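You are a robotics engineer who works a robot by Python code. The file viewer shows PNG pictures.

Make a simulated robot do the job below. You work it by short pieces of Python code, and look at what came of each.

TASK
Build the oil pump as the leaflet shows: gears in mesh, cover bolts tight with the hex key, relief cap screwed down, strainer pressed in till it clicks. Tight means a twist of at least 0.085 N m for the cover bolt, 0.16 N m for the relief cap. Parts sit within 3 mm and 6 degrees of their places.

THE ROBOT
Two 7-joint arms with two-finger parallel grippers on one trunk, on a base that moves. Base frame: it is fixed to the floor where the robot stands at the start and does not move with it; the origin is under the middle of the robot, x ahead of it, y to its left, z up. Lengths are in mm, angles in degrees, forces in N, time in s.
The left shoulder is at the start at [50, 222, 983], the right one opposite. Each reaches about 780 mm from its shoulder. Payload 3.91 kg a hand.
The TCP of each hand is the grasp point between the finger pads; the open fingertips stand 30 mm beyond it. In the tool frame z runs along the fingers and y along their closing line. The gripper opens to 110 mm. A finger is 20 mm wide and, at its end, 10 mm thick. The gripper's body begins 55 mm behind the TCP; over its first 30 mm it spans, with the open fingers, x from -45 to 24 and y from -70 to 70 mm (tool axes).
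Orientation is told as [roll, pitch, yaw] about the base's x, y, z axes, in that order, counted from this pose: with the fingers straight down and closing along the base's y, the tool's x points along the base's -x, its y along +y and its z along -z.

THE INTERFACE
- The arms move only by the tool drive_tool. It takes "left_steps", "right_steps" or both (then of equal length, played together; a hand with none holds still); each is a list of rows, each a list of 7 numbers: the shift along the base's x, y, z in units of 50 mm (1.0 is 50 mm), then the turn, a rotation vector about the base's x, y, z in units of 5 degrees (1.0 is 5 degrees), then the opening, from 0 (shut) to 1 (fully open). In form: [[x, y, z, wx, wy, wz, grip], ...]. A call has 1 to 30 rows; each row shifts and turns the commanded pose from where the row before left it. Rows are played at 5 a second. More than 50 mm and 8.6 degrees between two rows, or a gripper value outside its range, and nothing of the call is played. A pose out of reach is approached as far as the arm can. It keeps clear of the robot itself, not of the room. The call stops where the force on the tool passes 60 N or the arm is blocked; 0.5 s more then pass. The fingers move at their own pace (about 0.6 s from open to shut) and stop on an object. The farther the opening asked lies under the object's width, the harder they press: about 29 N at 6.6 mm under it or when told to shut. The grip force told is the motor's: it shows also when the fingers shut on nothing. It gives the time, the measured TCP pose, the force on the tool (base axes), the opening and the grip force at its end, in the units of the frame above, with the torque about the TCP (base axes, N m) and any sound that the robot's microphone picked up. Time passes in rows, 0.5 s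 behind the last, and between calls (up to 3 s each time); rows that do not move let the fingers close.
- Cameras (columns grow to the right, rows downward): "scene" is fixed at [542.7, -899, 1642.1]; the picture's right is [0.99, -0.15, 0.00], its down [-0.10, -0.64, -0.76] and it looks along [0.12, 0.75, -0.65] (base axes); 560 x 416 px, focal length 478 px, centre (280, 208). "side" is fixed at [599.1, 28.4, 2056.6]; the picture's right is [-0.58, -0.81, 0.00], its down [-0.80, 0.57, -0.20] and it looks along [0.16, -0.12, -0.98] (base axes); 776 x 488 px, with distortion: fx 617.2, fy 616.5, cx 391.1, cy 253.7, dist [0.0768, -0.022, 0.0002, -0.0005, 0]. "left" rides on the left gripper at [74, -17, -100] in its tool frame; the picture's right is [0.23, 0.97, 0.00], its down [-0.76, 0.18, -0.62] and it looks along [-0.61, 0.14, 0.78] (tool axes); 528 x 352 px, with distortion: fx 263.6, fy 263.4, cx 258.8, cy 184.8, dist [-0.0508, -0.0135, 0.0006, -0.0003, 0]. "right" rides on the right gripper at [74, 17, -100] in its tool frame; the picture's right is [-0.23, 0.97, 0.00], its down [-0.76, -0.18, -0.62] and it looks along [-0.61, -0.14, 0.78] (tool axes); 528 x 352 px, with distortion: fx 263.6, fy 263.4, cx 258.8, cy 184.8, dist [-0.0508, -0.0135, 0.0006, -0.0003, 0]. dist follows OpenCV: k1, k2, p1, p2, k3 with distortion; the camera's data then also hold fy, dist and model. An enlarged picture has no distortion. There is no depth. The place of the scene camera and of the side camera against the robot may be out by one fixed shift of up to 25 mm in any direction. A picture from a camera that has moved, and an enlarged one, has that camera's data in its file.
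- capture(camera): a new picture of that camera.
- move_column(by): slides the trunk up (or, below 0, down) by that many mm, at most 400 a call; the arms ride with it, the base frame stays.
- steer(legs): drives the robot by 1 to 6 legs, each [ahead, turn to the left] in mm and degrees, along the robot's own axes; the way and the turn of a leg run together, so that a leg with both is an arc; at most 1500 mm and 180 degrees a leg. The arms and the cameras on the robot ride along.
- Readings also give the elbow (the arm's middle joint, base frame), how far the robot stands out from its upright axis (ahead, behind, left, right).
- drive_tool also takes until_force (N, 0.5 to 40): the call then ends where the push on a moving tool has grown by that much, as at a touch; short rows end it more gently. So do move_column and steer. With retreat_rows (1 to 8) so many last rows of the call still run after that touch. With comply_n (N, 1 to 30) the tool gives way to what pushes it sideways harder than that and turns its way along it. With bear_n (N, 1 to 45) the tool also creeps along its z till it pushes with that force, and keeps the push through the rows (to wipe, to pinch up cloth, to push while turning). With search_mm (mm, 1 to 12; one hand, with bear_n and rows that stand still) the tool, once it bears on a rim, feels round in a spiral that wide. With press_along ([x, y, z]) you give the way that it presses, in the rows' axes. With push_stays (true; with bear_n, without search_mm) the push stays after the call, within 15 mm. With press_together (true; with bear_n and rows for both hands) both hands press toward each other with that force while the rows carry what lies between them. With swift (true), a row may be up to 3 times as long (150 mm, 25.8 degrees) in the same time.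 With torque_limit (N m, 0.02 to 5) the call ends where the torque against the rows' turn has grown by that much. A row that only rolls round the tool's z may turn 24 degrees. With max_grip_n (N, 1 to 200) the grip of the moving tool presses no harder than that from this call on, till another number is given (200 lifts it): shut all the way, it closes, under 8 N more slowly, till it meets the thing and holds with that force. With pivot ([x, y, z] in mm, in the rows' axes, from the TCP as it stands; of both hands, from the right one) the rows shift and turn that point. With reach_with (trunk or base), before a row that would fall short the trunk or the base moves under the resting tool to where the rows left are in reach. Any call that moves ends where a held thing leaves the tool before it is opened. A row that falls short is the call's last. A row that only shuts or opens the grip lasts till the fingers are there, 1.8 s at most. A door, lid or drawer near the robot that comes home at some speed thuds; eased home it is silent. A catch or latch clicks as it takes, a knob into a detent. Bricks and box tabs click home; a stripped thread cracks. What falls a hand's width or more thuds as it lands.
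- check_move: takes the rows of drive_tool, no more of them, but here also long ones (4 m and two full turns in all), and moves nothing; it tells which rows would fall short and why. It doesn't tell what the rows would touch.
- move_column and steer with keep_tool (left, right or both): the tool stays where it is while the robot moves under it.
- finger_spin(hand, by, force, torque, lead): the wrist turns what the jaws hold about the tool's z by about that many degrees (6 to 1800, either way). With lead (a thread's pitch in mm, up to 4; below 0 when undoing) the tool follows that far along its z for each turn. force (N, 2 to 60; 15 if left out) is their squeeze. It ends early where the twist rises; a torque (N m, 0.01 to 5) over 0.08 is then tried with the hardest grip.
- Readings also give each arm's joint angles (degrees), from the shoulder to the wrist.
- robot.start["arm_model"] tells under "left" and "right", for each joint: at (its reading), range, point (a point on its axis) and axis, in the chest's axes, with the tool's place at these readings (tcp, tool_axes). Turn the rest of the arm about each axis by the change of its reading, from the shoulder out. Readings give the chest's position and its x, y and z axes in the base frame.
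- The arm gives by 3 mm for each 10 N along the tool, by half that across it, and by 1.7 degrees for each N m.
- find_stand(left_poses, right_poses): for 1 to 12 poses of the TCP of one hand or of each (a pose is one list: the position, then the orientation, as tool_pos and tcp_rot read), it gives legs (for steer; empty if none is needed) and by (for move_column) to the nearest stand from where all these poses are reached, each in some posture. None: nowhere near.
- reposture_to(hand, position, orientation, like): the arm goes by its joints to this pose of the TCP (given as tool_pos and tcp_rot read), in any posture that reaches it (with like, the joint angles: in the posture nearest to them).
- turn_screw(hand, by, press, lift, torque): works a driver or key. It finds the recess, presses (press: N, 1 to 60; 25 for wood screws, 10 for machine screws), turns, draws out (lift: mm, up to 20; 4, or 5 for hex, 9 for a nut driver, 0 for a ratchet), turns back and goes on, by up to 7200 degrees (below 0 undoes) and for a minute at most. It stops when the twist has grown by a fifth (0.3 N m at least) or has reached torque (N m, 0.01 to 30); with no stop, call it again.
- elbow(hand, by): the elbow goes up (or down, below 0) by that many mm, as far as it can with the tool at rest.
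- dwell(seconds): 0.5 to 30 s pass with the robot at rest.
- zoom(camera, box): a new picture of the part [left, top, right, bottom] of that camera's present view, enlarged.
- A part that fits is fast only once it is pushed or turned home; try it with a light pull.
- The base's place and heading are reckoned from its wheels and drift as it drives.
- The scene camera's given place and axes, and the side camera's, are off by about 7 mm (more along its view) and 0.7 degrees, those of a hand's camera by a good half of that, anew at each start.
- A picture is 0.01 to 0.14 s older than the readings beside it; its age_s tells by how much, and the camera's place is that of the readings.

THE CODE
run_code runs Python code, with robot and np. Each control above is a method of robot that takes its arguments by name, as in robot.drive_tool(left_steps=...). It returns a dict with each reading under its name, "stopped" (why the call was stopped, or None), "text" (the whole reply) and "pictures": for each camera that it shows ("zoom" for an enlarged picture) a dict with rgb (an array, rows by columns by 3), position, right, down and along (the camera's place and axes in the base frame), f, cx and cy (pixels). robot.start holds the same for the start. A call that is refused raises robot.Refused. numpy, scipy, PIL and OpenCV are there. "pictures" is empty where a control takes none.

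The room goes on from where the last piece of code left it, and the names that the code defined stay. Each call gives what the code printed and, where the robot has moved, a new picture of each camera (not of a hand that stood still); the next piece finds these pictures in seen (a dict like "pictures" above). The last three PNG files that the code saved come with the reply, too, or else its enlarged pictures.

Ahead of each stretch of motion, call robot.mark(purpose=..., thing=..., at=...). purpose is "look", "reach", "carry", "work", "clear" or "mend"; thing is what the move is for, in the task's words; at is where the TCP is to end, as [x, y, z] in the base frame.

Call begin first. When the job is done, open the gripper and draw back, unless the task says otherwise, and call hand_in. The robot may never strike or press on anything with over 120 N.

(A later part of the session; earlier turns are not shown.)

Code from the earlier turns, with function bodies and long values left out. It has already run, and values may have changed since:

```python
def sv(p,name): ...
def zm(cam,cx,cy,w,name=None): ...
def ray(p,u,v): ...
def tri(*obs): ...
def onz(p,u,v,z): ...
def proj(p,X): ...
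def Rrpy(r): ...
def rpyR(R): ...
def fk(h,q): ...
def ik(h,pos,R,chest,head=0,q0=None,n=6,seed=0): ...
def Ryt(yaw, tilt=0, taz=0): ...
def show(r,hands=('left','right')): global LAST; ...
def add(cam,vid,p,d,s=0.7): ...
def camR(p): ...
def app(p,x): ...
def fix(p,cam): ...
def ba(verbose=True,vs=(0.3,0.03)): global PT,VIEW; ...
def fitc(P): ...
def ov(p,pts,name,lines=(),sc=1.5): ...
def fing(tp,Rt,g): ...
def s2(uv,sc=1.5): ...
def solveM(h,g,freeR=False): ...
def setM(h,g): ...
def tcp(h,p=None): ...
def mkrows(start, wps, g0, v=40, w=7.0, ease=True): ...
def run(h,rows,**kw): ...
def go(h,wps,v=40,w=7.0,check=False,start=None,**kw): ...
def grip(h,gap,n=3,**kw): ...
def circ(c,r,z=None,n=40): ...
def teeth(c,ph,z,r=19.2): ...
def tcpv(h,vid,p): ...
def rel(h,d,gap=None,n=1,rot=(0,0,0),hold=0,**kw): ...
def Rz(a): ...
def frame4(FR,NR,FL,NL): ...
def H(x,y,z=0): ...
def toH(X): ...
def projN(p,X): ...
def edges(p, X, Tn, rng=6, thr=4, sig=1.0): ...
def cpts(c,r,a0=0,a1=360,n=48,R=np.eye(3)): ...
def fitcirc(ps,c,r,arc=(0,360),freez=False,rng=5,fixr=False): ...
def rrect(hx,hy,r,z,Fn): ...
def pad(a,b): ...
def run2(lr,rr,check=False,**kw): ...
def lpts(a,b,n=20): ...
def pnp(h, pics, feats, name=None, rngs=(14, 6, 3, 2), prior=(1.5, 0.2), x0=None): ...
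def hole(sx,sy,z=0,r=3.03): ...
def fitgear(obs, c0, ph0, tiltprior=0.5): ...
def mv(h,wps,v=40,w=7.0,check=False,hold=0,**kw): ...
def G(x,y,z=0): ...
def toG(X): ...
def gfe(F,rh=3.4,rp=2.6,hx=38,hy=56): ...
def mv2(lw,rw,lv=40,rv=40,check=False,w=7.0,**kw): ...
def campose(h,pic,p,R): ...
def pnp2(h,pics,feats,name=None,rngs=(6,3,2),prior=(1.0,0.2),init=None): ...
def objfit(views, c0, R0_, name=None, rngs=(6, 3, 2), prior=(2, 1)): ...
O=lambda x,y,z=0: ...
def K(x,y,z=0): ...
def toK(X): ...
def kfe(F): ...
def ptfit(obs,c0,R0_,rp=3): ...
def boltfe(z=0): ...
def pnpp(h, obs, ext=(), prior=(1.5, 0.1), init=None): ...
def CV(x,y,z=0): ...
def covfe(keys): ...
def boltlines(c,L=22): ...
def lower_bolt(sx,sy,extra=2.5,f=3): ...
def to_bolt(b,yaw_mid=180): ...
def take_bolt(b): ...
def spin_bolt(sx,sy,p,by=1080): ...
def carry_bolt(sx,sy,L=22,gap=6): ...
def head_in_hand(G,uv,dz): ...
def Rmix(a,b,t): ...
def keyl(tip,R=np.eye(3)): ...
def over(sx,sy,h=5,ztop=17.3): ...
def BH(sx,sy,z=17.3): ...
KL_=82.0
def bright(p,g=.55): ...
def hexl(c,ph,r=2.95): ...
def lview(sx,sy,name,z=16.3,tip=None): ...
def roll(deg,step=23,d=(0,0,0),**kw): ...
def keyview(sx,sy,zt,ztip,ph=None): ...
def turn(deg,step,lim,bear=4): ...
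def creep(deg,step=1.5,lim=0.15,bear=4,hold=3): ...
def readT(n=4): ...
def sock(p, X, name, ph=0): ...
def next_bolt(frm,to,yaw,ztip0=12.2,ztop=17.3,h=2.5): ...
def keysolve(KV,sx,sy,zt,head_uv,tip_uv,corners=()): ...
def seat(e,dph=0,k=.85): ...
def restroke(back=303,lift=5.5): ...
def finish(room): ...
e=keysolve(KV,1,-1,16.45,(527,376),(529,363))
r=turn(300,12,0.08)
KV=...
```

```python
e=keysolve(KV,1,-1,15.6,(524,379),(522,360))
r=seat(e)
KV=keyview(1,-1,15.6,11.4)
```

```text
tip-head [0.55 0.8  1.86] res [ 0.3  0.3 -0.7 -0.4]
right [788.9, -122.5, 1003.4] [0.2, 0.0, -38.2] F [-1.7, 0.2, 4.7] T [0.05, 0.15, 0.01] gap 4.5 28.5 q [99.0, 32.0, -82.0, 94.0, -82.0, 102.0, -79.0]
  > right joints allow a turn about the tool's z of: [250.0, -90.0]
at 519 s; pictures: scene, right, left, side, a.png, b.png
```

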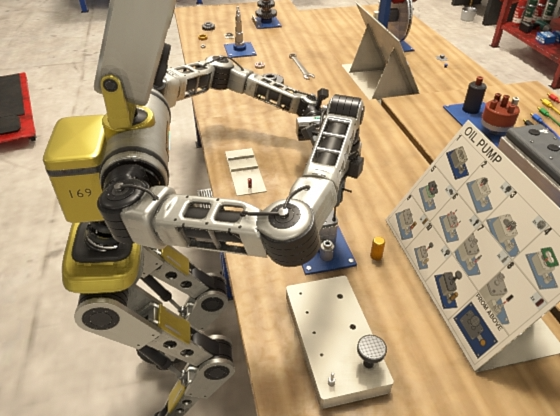

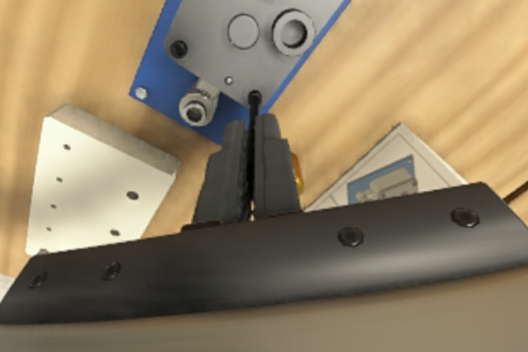

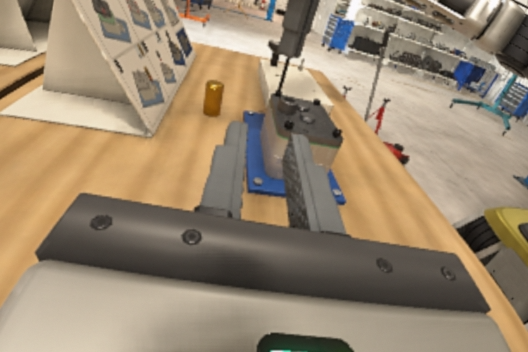

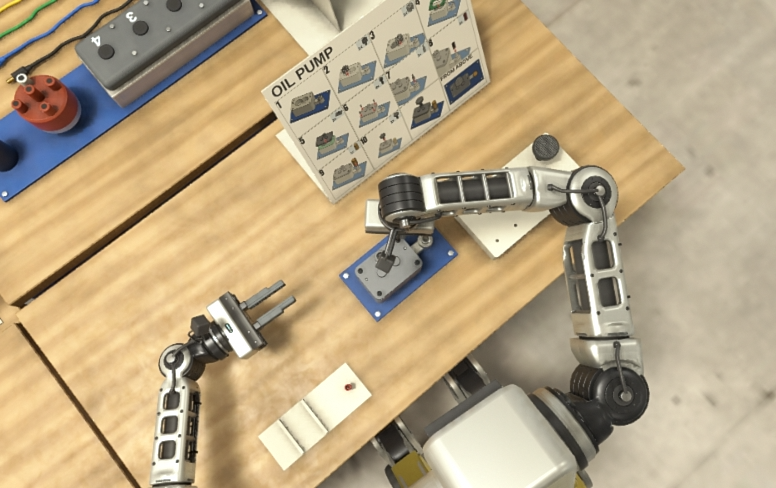

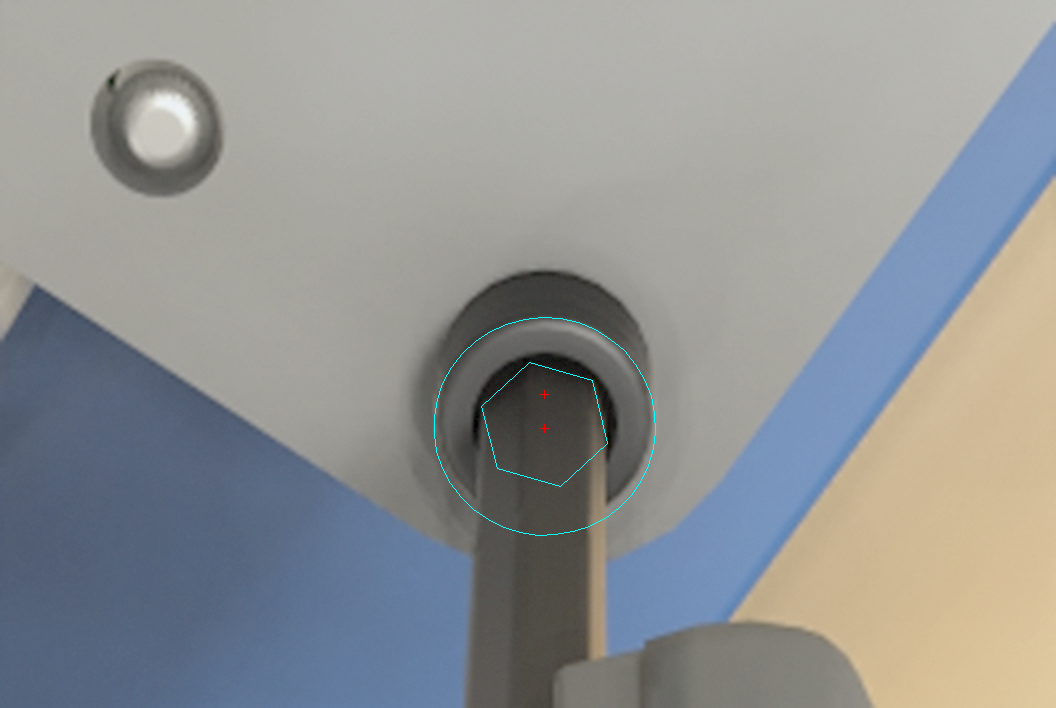

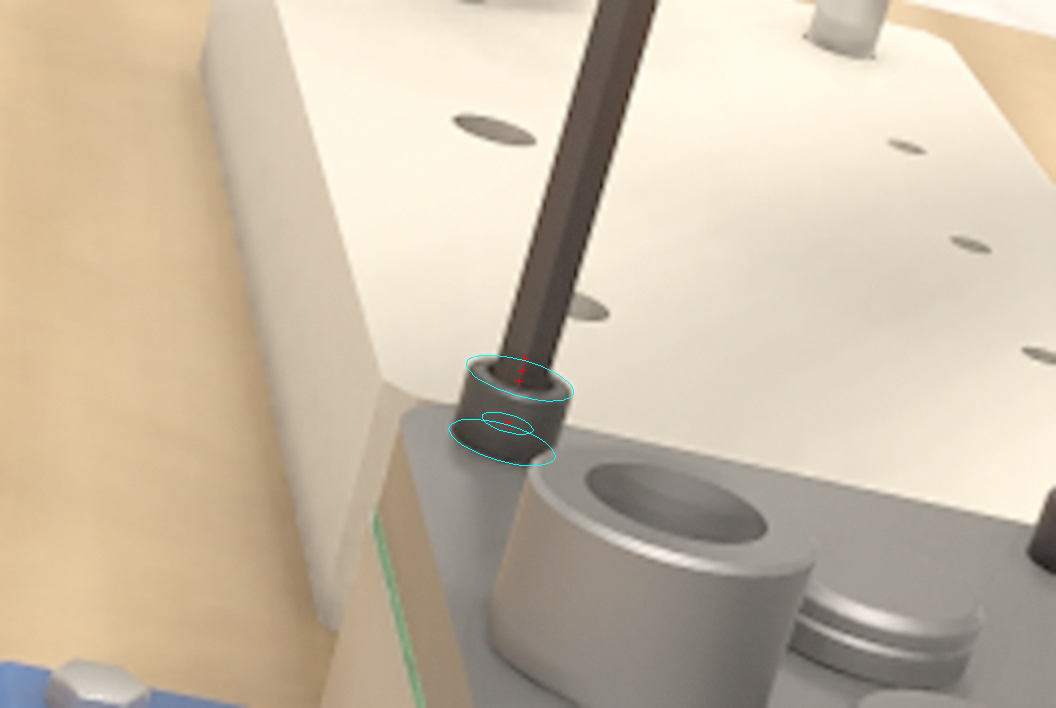

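```python
r=turn(180,6,0.075)
if r['stopped']:
    creep(16,2,lim=0.17,hold=1);readT(3)
```

```text
STOPPED stopped in row 28 (right hand): the torque grew by the amount asked; the commanded pose is now the measured one
right [789.2, -120.7, 1004.0] [0.2, -0.7, 166.1] F [0.0, 1.2, 0.0] T [0.03, 0.01, 0.01] gap 4.5 28.6 q [103.0, 32.0, -87.0, 93.0, -78.0, 99.0, 76.0]
  > right joints allow a turn about the tool's z of: [100.0, -250.0]
  > stopped in row 28 (right hand): the torque grew by the amount asked; the commanded pose is now the measured one
   turned 155.7
STOPPED stopped in row 6 (right hand): the torque grew by the amount asked; the commanded pose is now the measured one
right [788.9, -120.6, 1004.0] [0.0, -0.5, 156.0] F [-0.6, -1.1, 0.2] T [-0.01, -0.05, 0.03] gap 4.5 28.9 q [103.0, 32.0, -88.0, 93.0, -78.0, 99.0, 86.0]
  > right joints allow a turn about the tool's z of: [90.0, -260.0]
  > stopped in row 6 (right hand): the torque grew by the amount asked; the commanded pose is now the measured one
   turned 10.1
   Tz [0.03, 0.08, 0.08, 0.08] mean 0.068
at 529 s; pictures: scene, right, left, side
```

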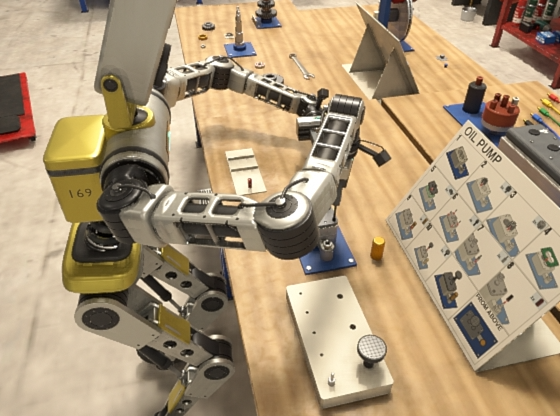

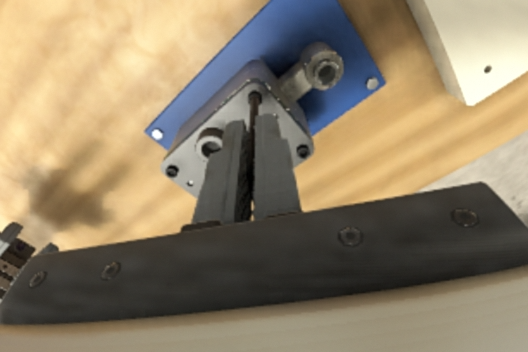

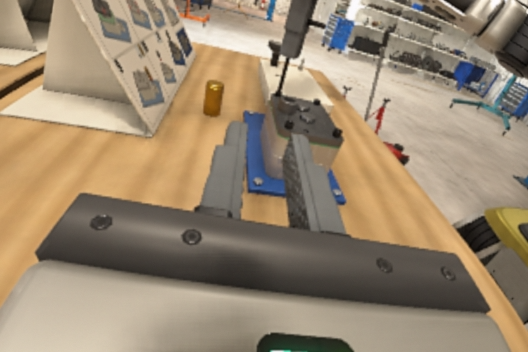

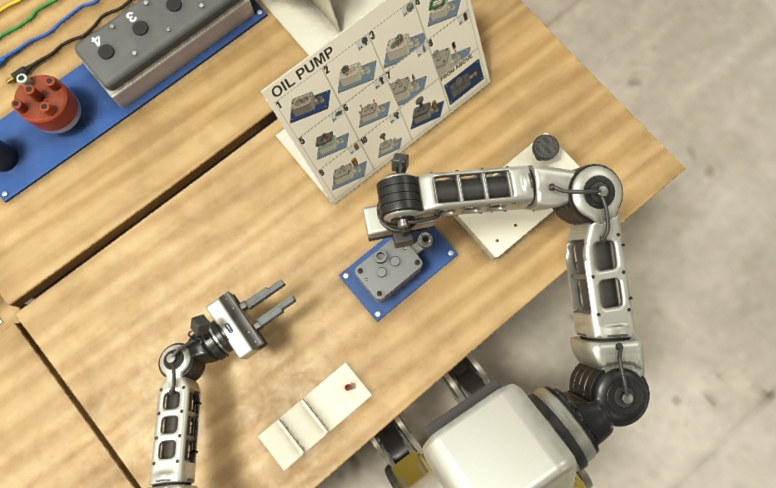

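```python
creep(3,1,lim=0.15,hold=1);readT(2)
```

```text
right [788.2, -120.5, 1002.6] [-0.1, -0.3, 153.3] F [0.7, 0.0, 3.9] T [-0.02, -0.03, 0.18] gap 4.5 29.1 q [103.0, 32.0, -88.0, 93.0, -78.0, 98.0, 89.0]
  > right joints allow a turn about the tool's z of: [80.0, -260.0]
   turned 2.7
   Tz [0.18, 0.12, 0.1] mean 0.133
at 532 s; pictures: scene, left, side
```

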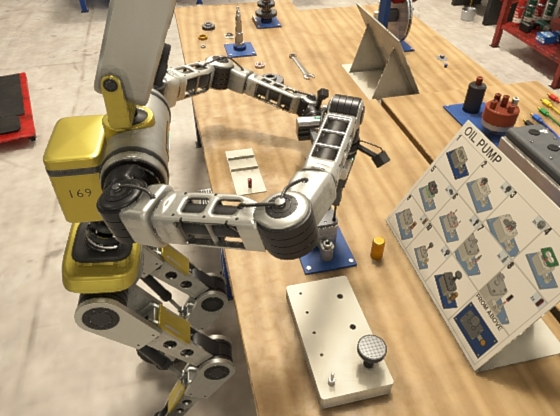

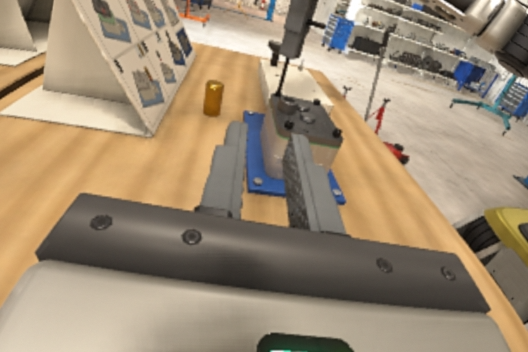

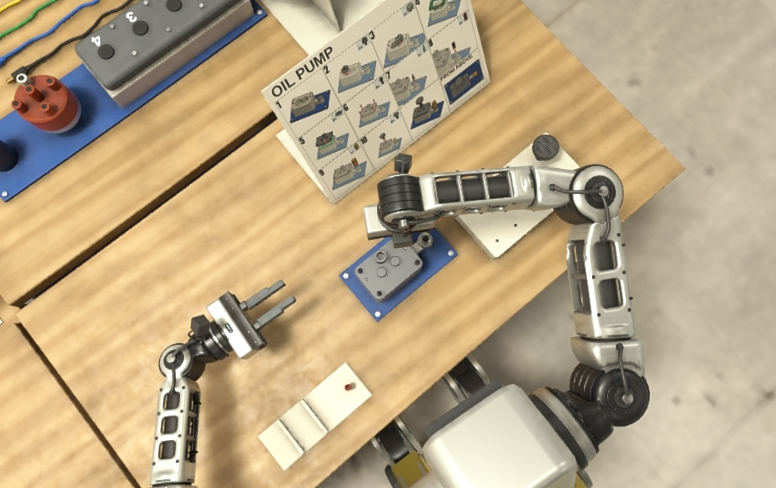

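```python
r=next_bolt((1,-1),(-1,1),-7.7,h=3.5)
KV=keyview(-1,1,17.3,19.3)
```

```text
right [725.4, -34.6, 1009.2] [0.4, -0.4, -8.0] F [0.3, 0.1, -0.2] T [-0.01, 0.01, 0.01] gap 4.5 29.1 q [101.0, 22.0, -81.0, 101.0, -78.0, 100.0, -90.0]
  > right joints allow a turn about the tool's z of: [300.0, -80.0]
at 538 s; pictures: scene, right, left, side, a.png, b.png
```

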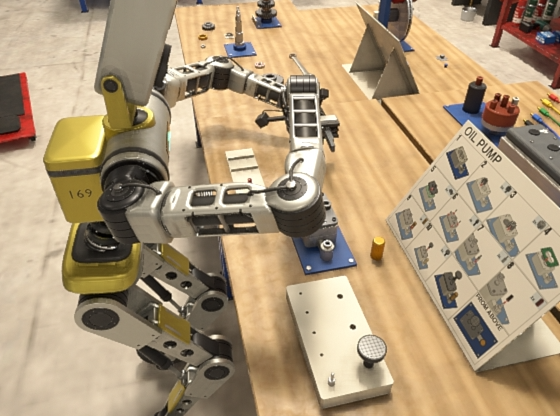

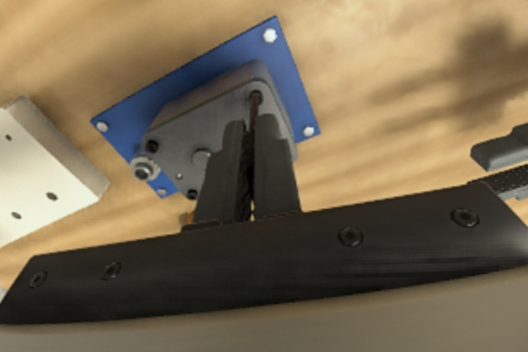

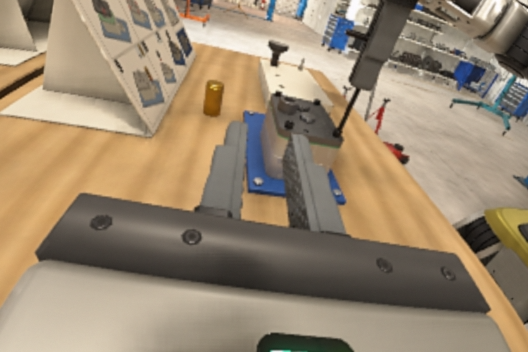

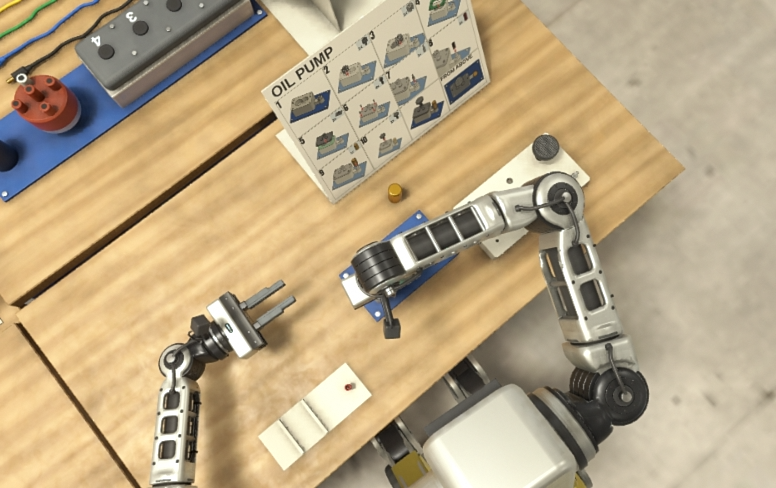

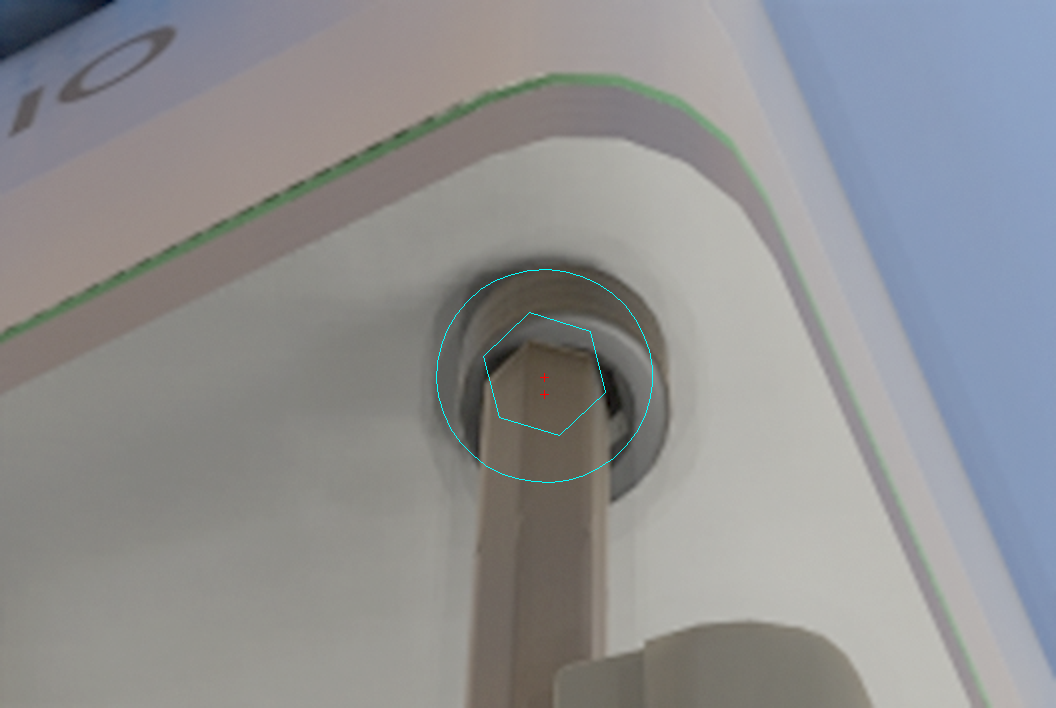

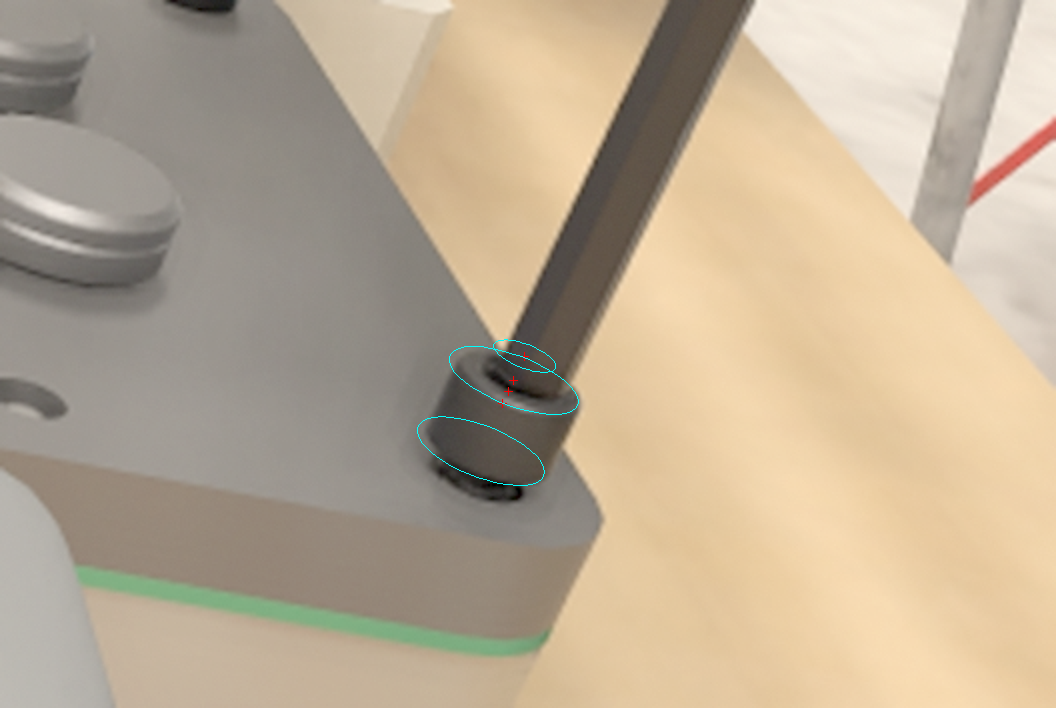

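```python
e=keysolve(KV,-1,1,17.3,(564,412),(532,379))
robot.mark(purpose='work',thing='cover bolt',at=list(BH(-1,1,13)+[0,0,KL_]))
r=seat(e,0.3)
KV=keyview(-1,1,17.3,13.1)
```

```text
tip-head [-1.44 -0.39  0.25] res [-0.   0.1 -0.1 -0.1]
right [725.7, -33.3, 1005.6] [0.4, -0.5, -7.6] F [-0.3, -0.1, 4.2] T [-0.01, 0.03, 0.02] gap 4.5 29.1 q [100.0, 22.0, -81.0, 101.0, -79.0, 100.0, -91.0]
  > right joints allow a turn about the tool's z of: [300.0, -80.0]
at 540 s; pictures: scene, right, left, side, a.png, b.png
```

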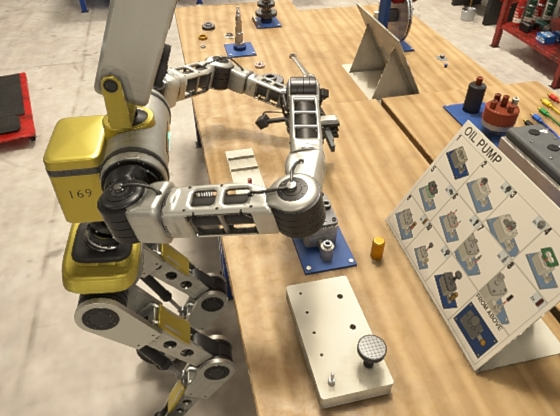

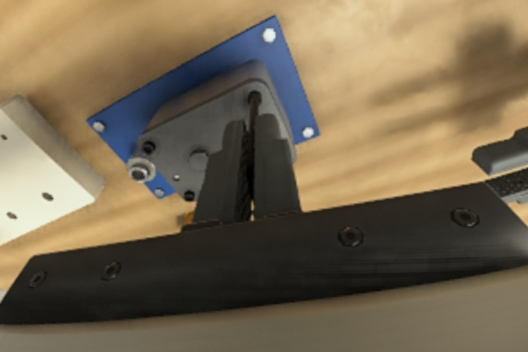

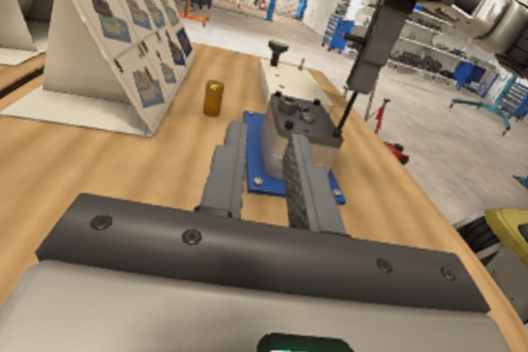

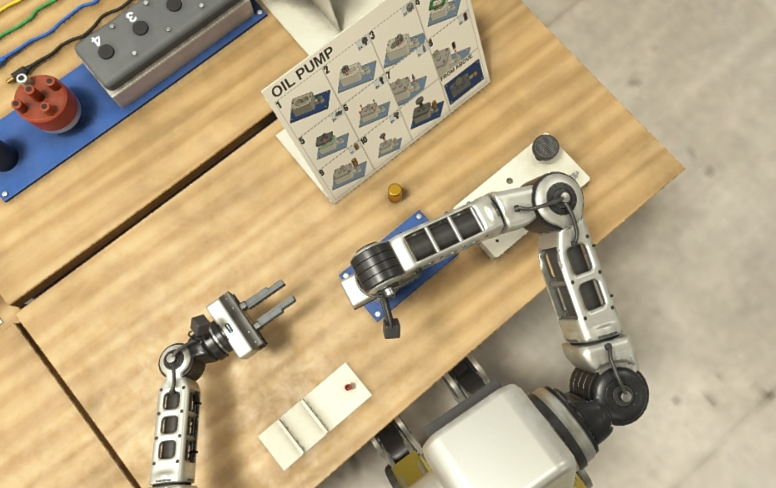

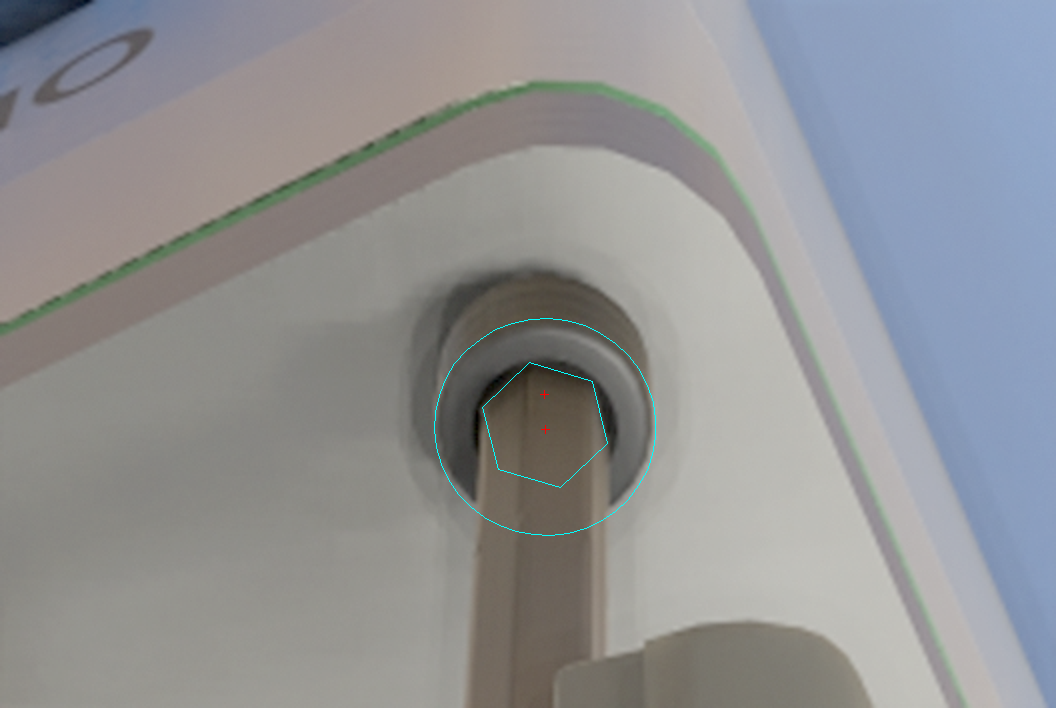

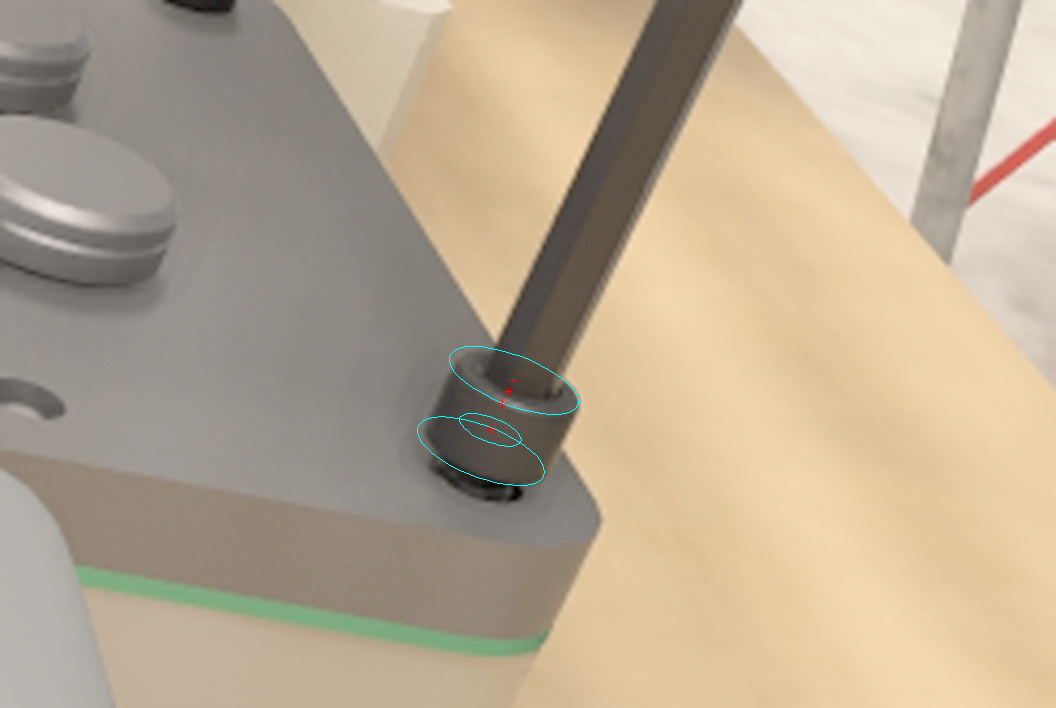

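```python
r=turn(255,15,0.08)
if not r['stopped']:
    restroke(303,7)
    KV=keyview(-1,1,16.6,18.5)
```

```text
right [726.9, -34.6, 1005.6] [0.2, -0.7, 97.1] F [-2.0, 1.7, 4.7] T [0.09, 0.13, 0.01] gap 4.5 29.3 q [115.0, 22.0, -99.0, 100.0, -66.0, 86.0, 159.0]
  > right joints allow a turn about the tool's z of: [50.0, -330.0]
   turned 255.3
right [727.1, -33.2, 1009.5] [0.4, -0.4, 40.2] F [0.7, 0.5, 0.1] T [0.01, 0.0, 0.0] gap 4.5 29.4 q [100.0, 21.0, -81.0, 100.0, -78.0, 100.0, -139.0]
  > right joints allow a turn about the tool's z of: [350.0, -30.0]
at 548 s; pictures: scene, right, left, side, a.png, b.png
```

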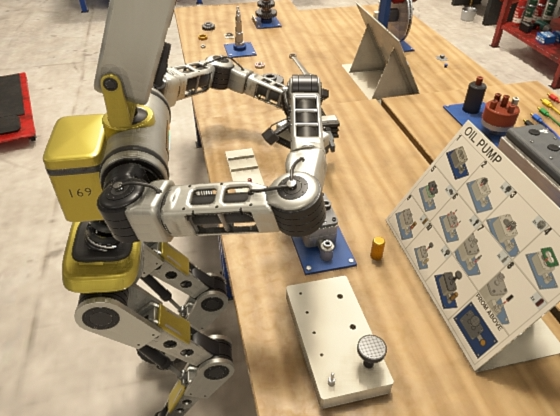

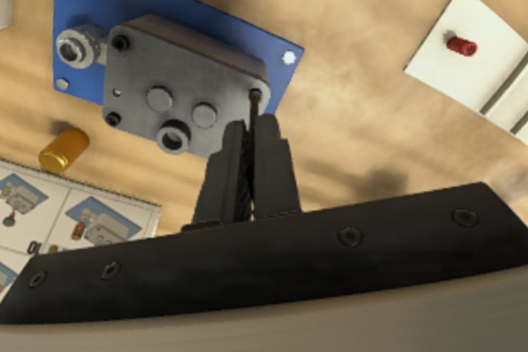

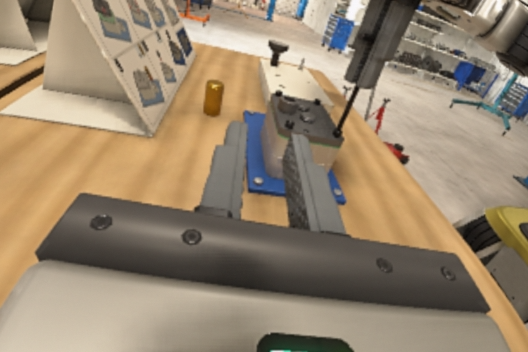

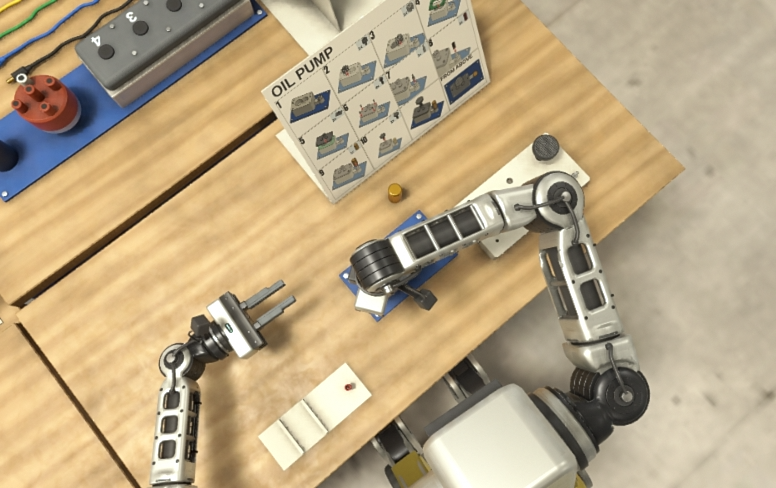

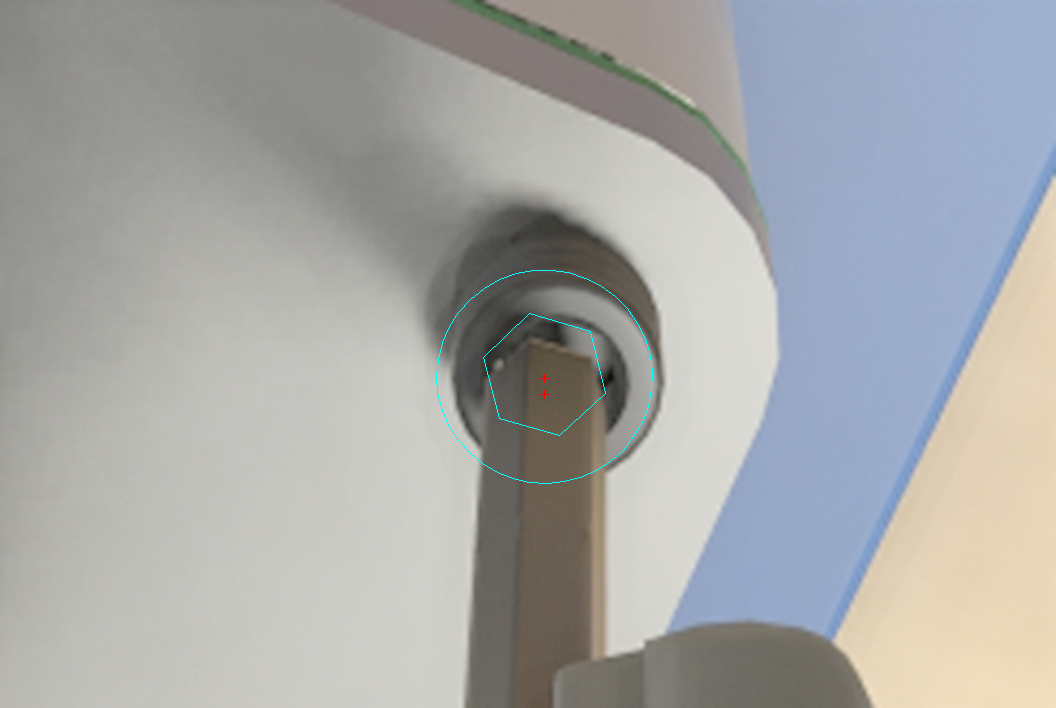

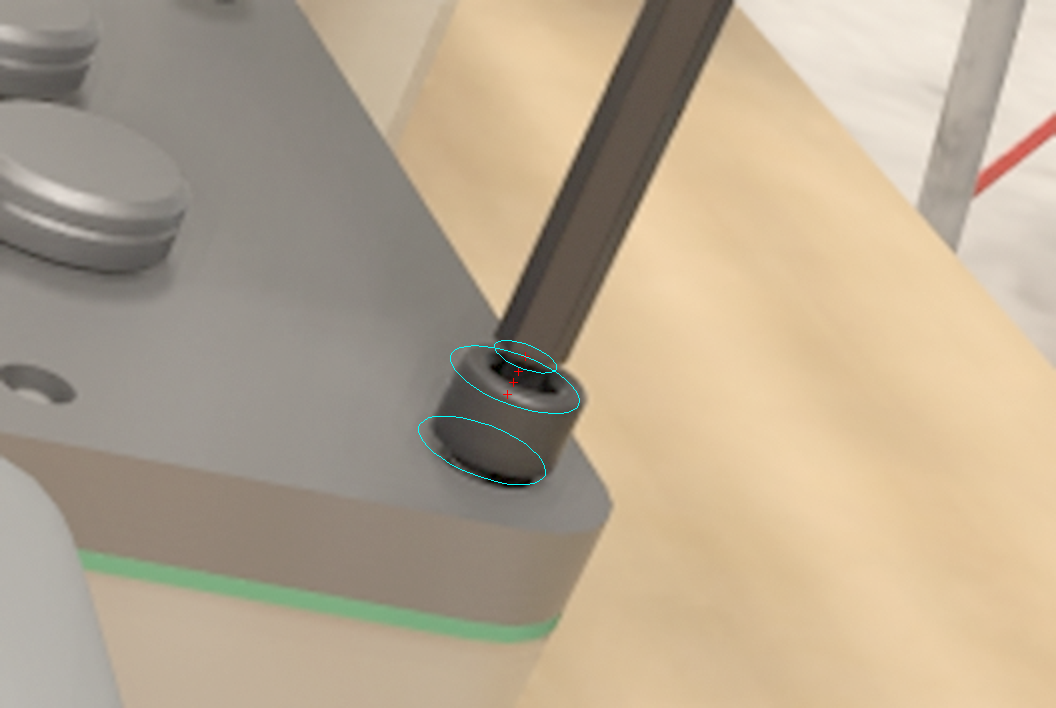

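```python
e=keysolve(KV,-1,1,16.6,(557,383),(524,353))
r=seat(e)
KV=keyview(-1,1,16.6,12.4)
```

```text
tip-head [-0.12 -0.72  1.84] res [ 0.1 -0.1  0.2  0.1]
right [725.9, -34.6, 1004.6] [0.4, -0.1, 40.1] F [-1.8, 1.1, 3.8] T [0.0, 0.17, -0.02] gap 4.5 29.0 q [100.0, 22.0, -81.0, 101.0, -78.0, 100.0, -139.0]
  > right joints allow a turn about the tool's z of: [350.0, -30.0]
at 549 s; pictures: scene, right, left, side, a.png, b.png
```

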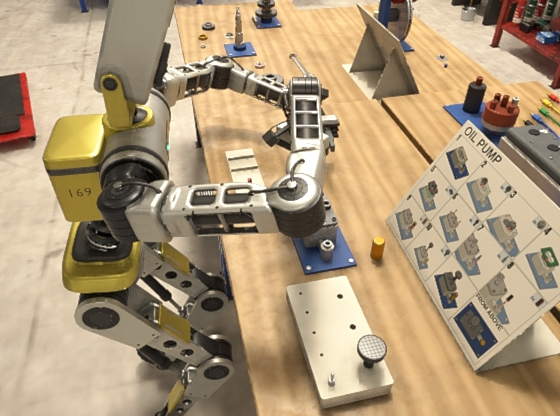

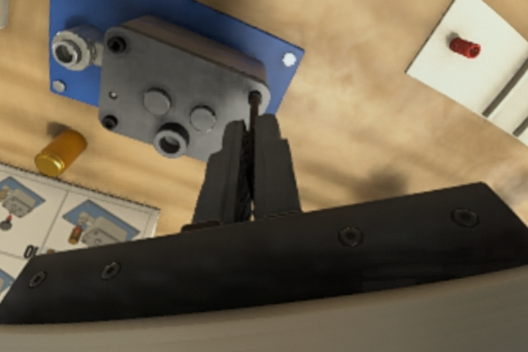

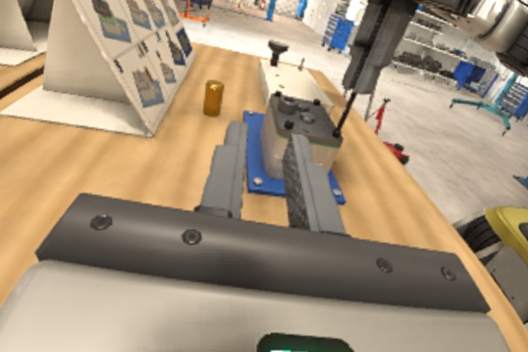

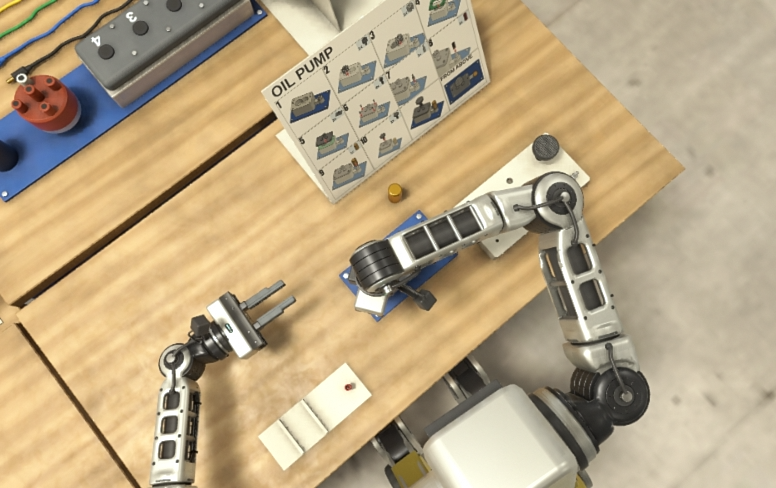

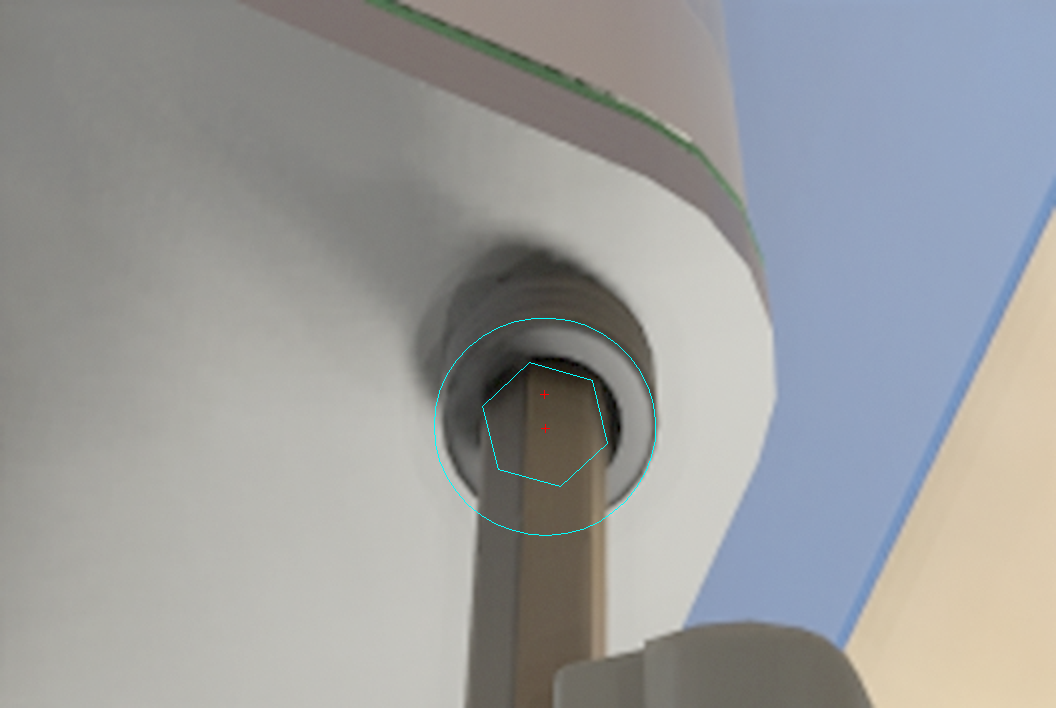

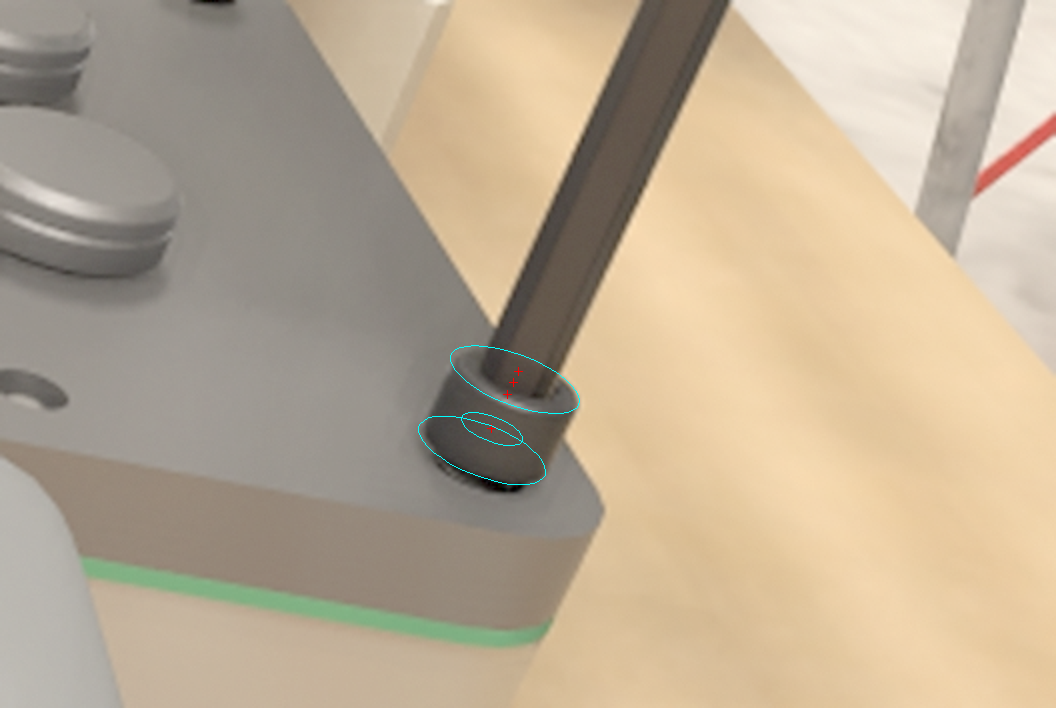

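```python
r=turn(312,12,0.08)
if not r['stopped']:
    restroke(303,7)
    KV=keyview(-1,1,15.75,17.6)
```

```text
right [726.7, -34.0, 1004.7] [0.5, -0.6, 88.2] F [-0.9, 2.0, 2.8] T [0.08, 0.13, 0.01] gap 4.5 28.6 q [118.0, 21.0, -104.0, 101.0, -64.0, 82.0, 167.0]
  > right joints allow a turn about the tool's z of: [40.0, -340.0]
   turned 311.9
right [726.9, -35.5, 1009.6] [0.3, -0.2, 31.2] F [-0.6, -0.3, 0.9] T [0.01, 0.0, 0.0] gap 4.5 28.7 q [100.0, 21.0, -80.0, 100.0, -78.0, 101.0, -130.0]
  > right joints allow a turn about the tool's z of: [340.0, -40.0]
at 559 s; pictures: scene, right, side, a.png, b.png
```

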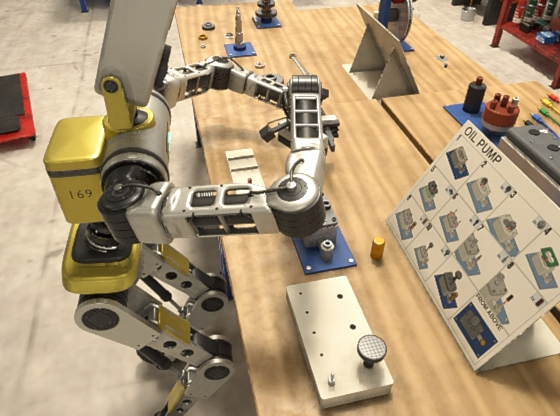

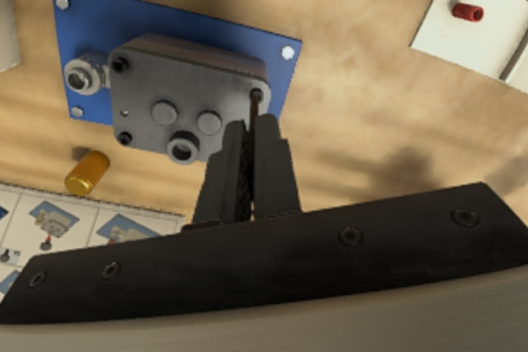

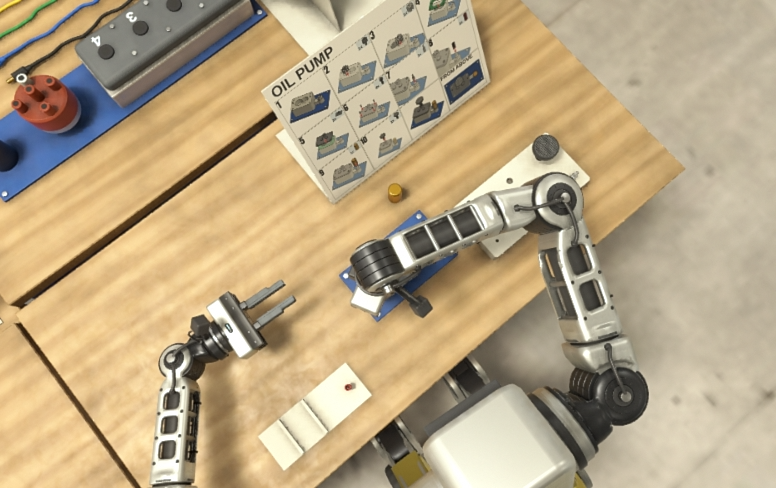

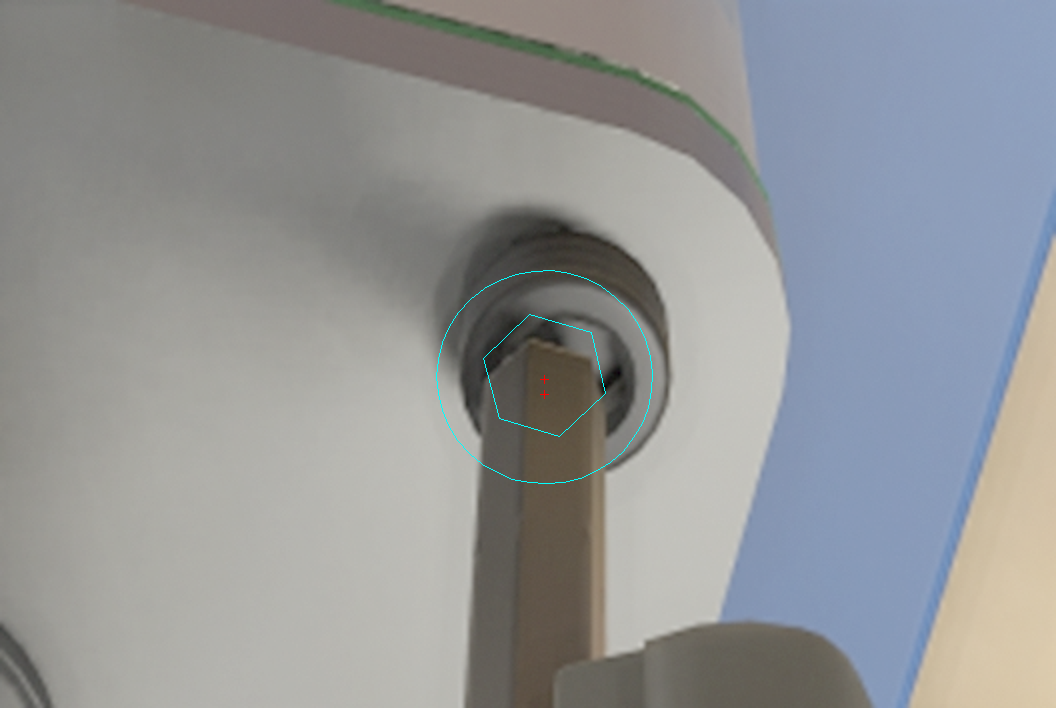

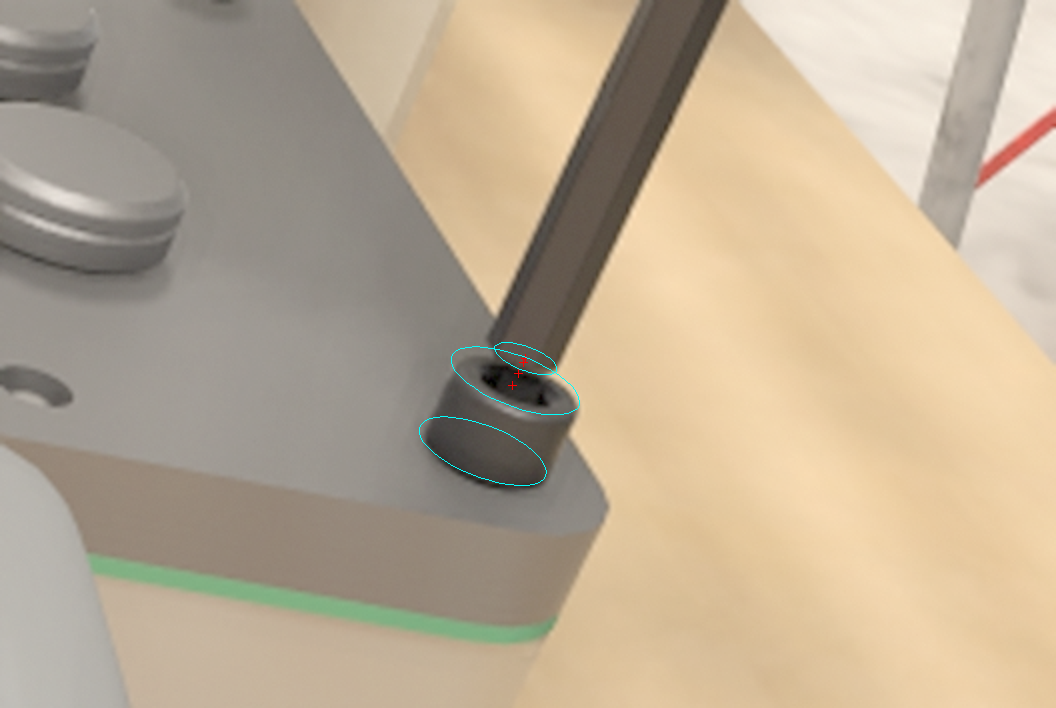

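```python
e=keysolve(KV,-1,1,15.75,(565,380),(523,352))
r=seat(e)
KV=keyview(-1,1,15.75,11.5)
```

```text
tip-head [-0.01 -0.99  1.89] res [-0.  0. -0. -0.]
right [726.4, -34.1, 1004.6] [0.3, -0.2, 31.2] F [-0.6, -2.2, 4.9] T [-0.14, 0.04, 0.04] gap 4.5 29.1 q [100.0, 21.0, -81.0, 100.0, -78.0, 100.0, -130.0]
  > right joints allow a turn about the tool's z of: [340.0, -40.0]
at 561 s; pictures: scene, right, side, a.png, b.png
```

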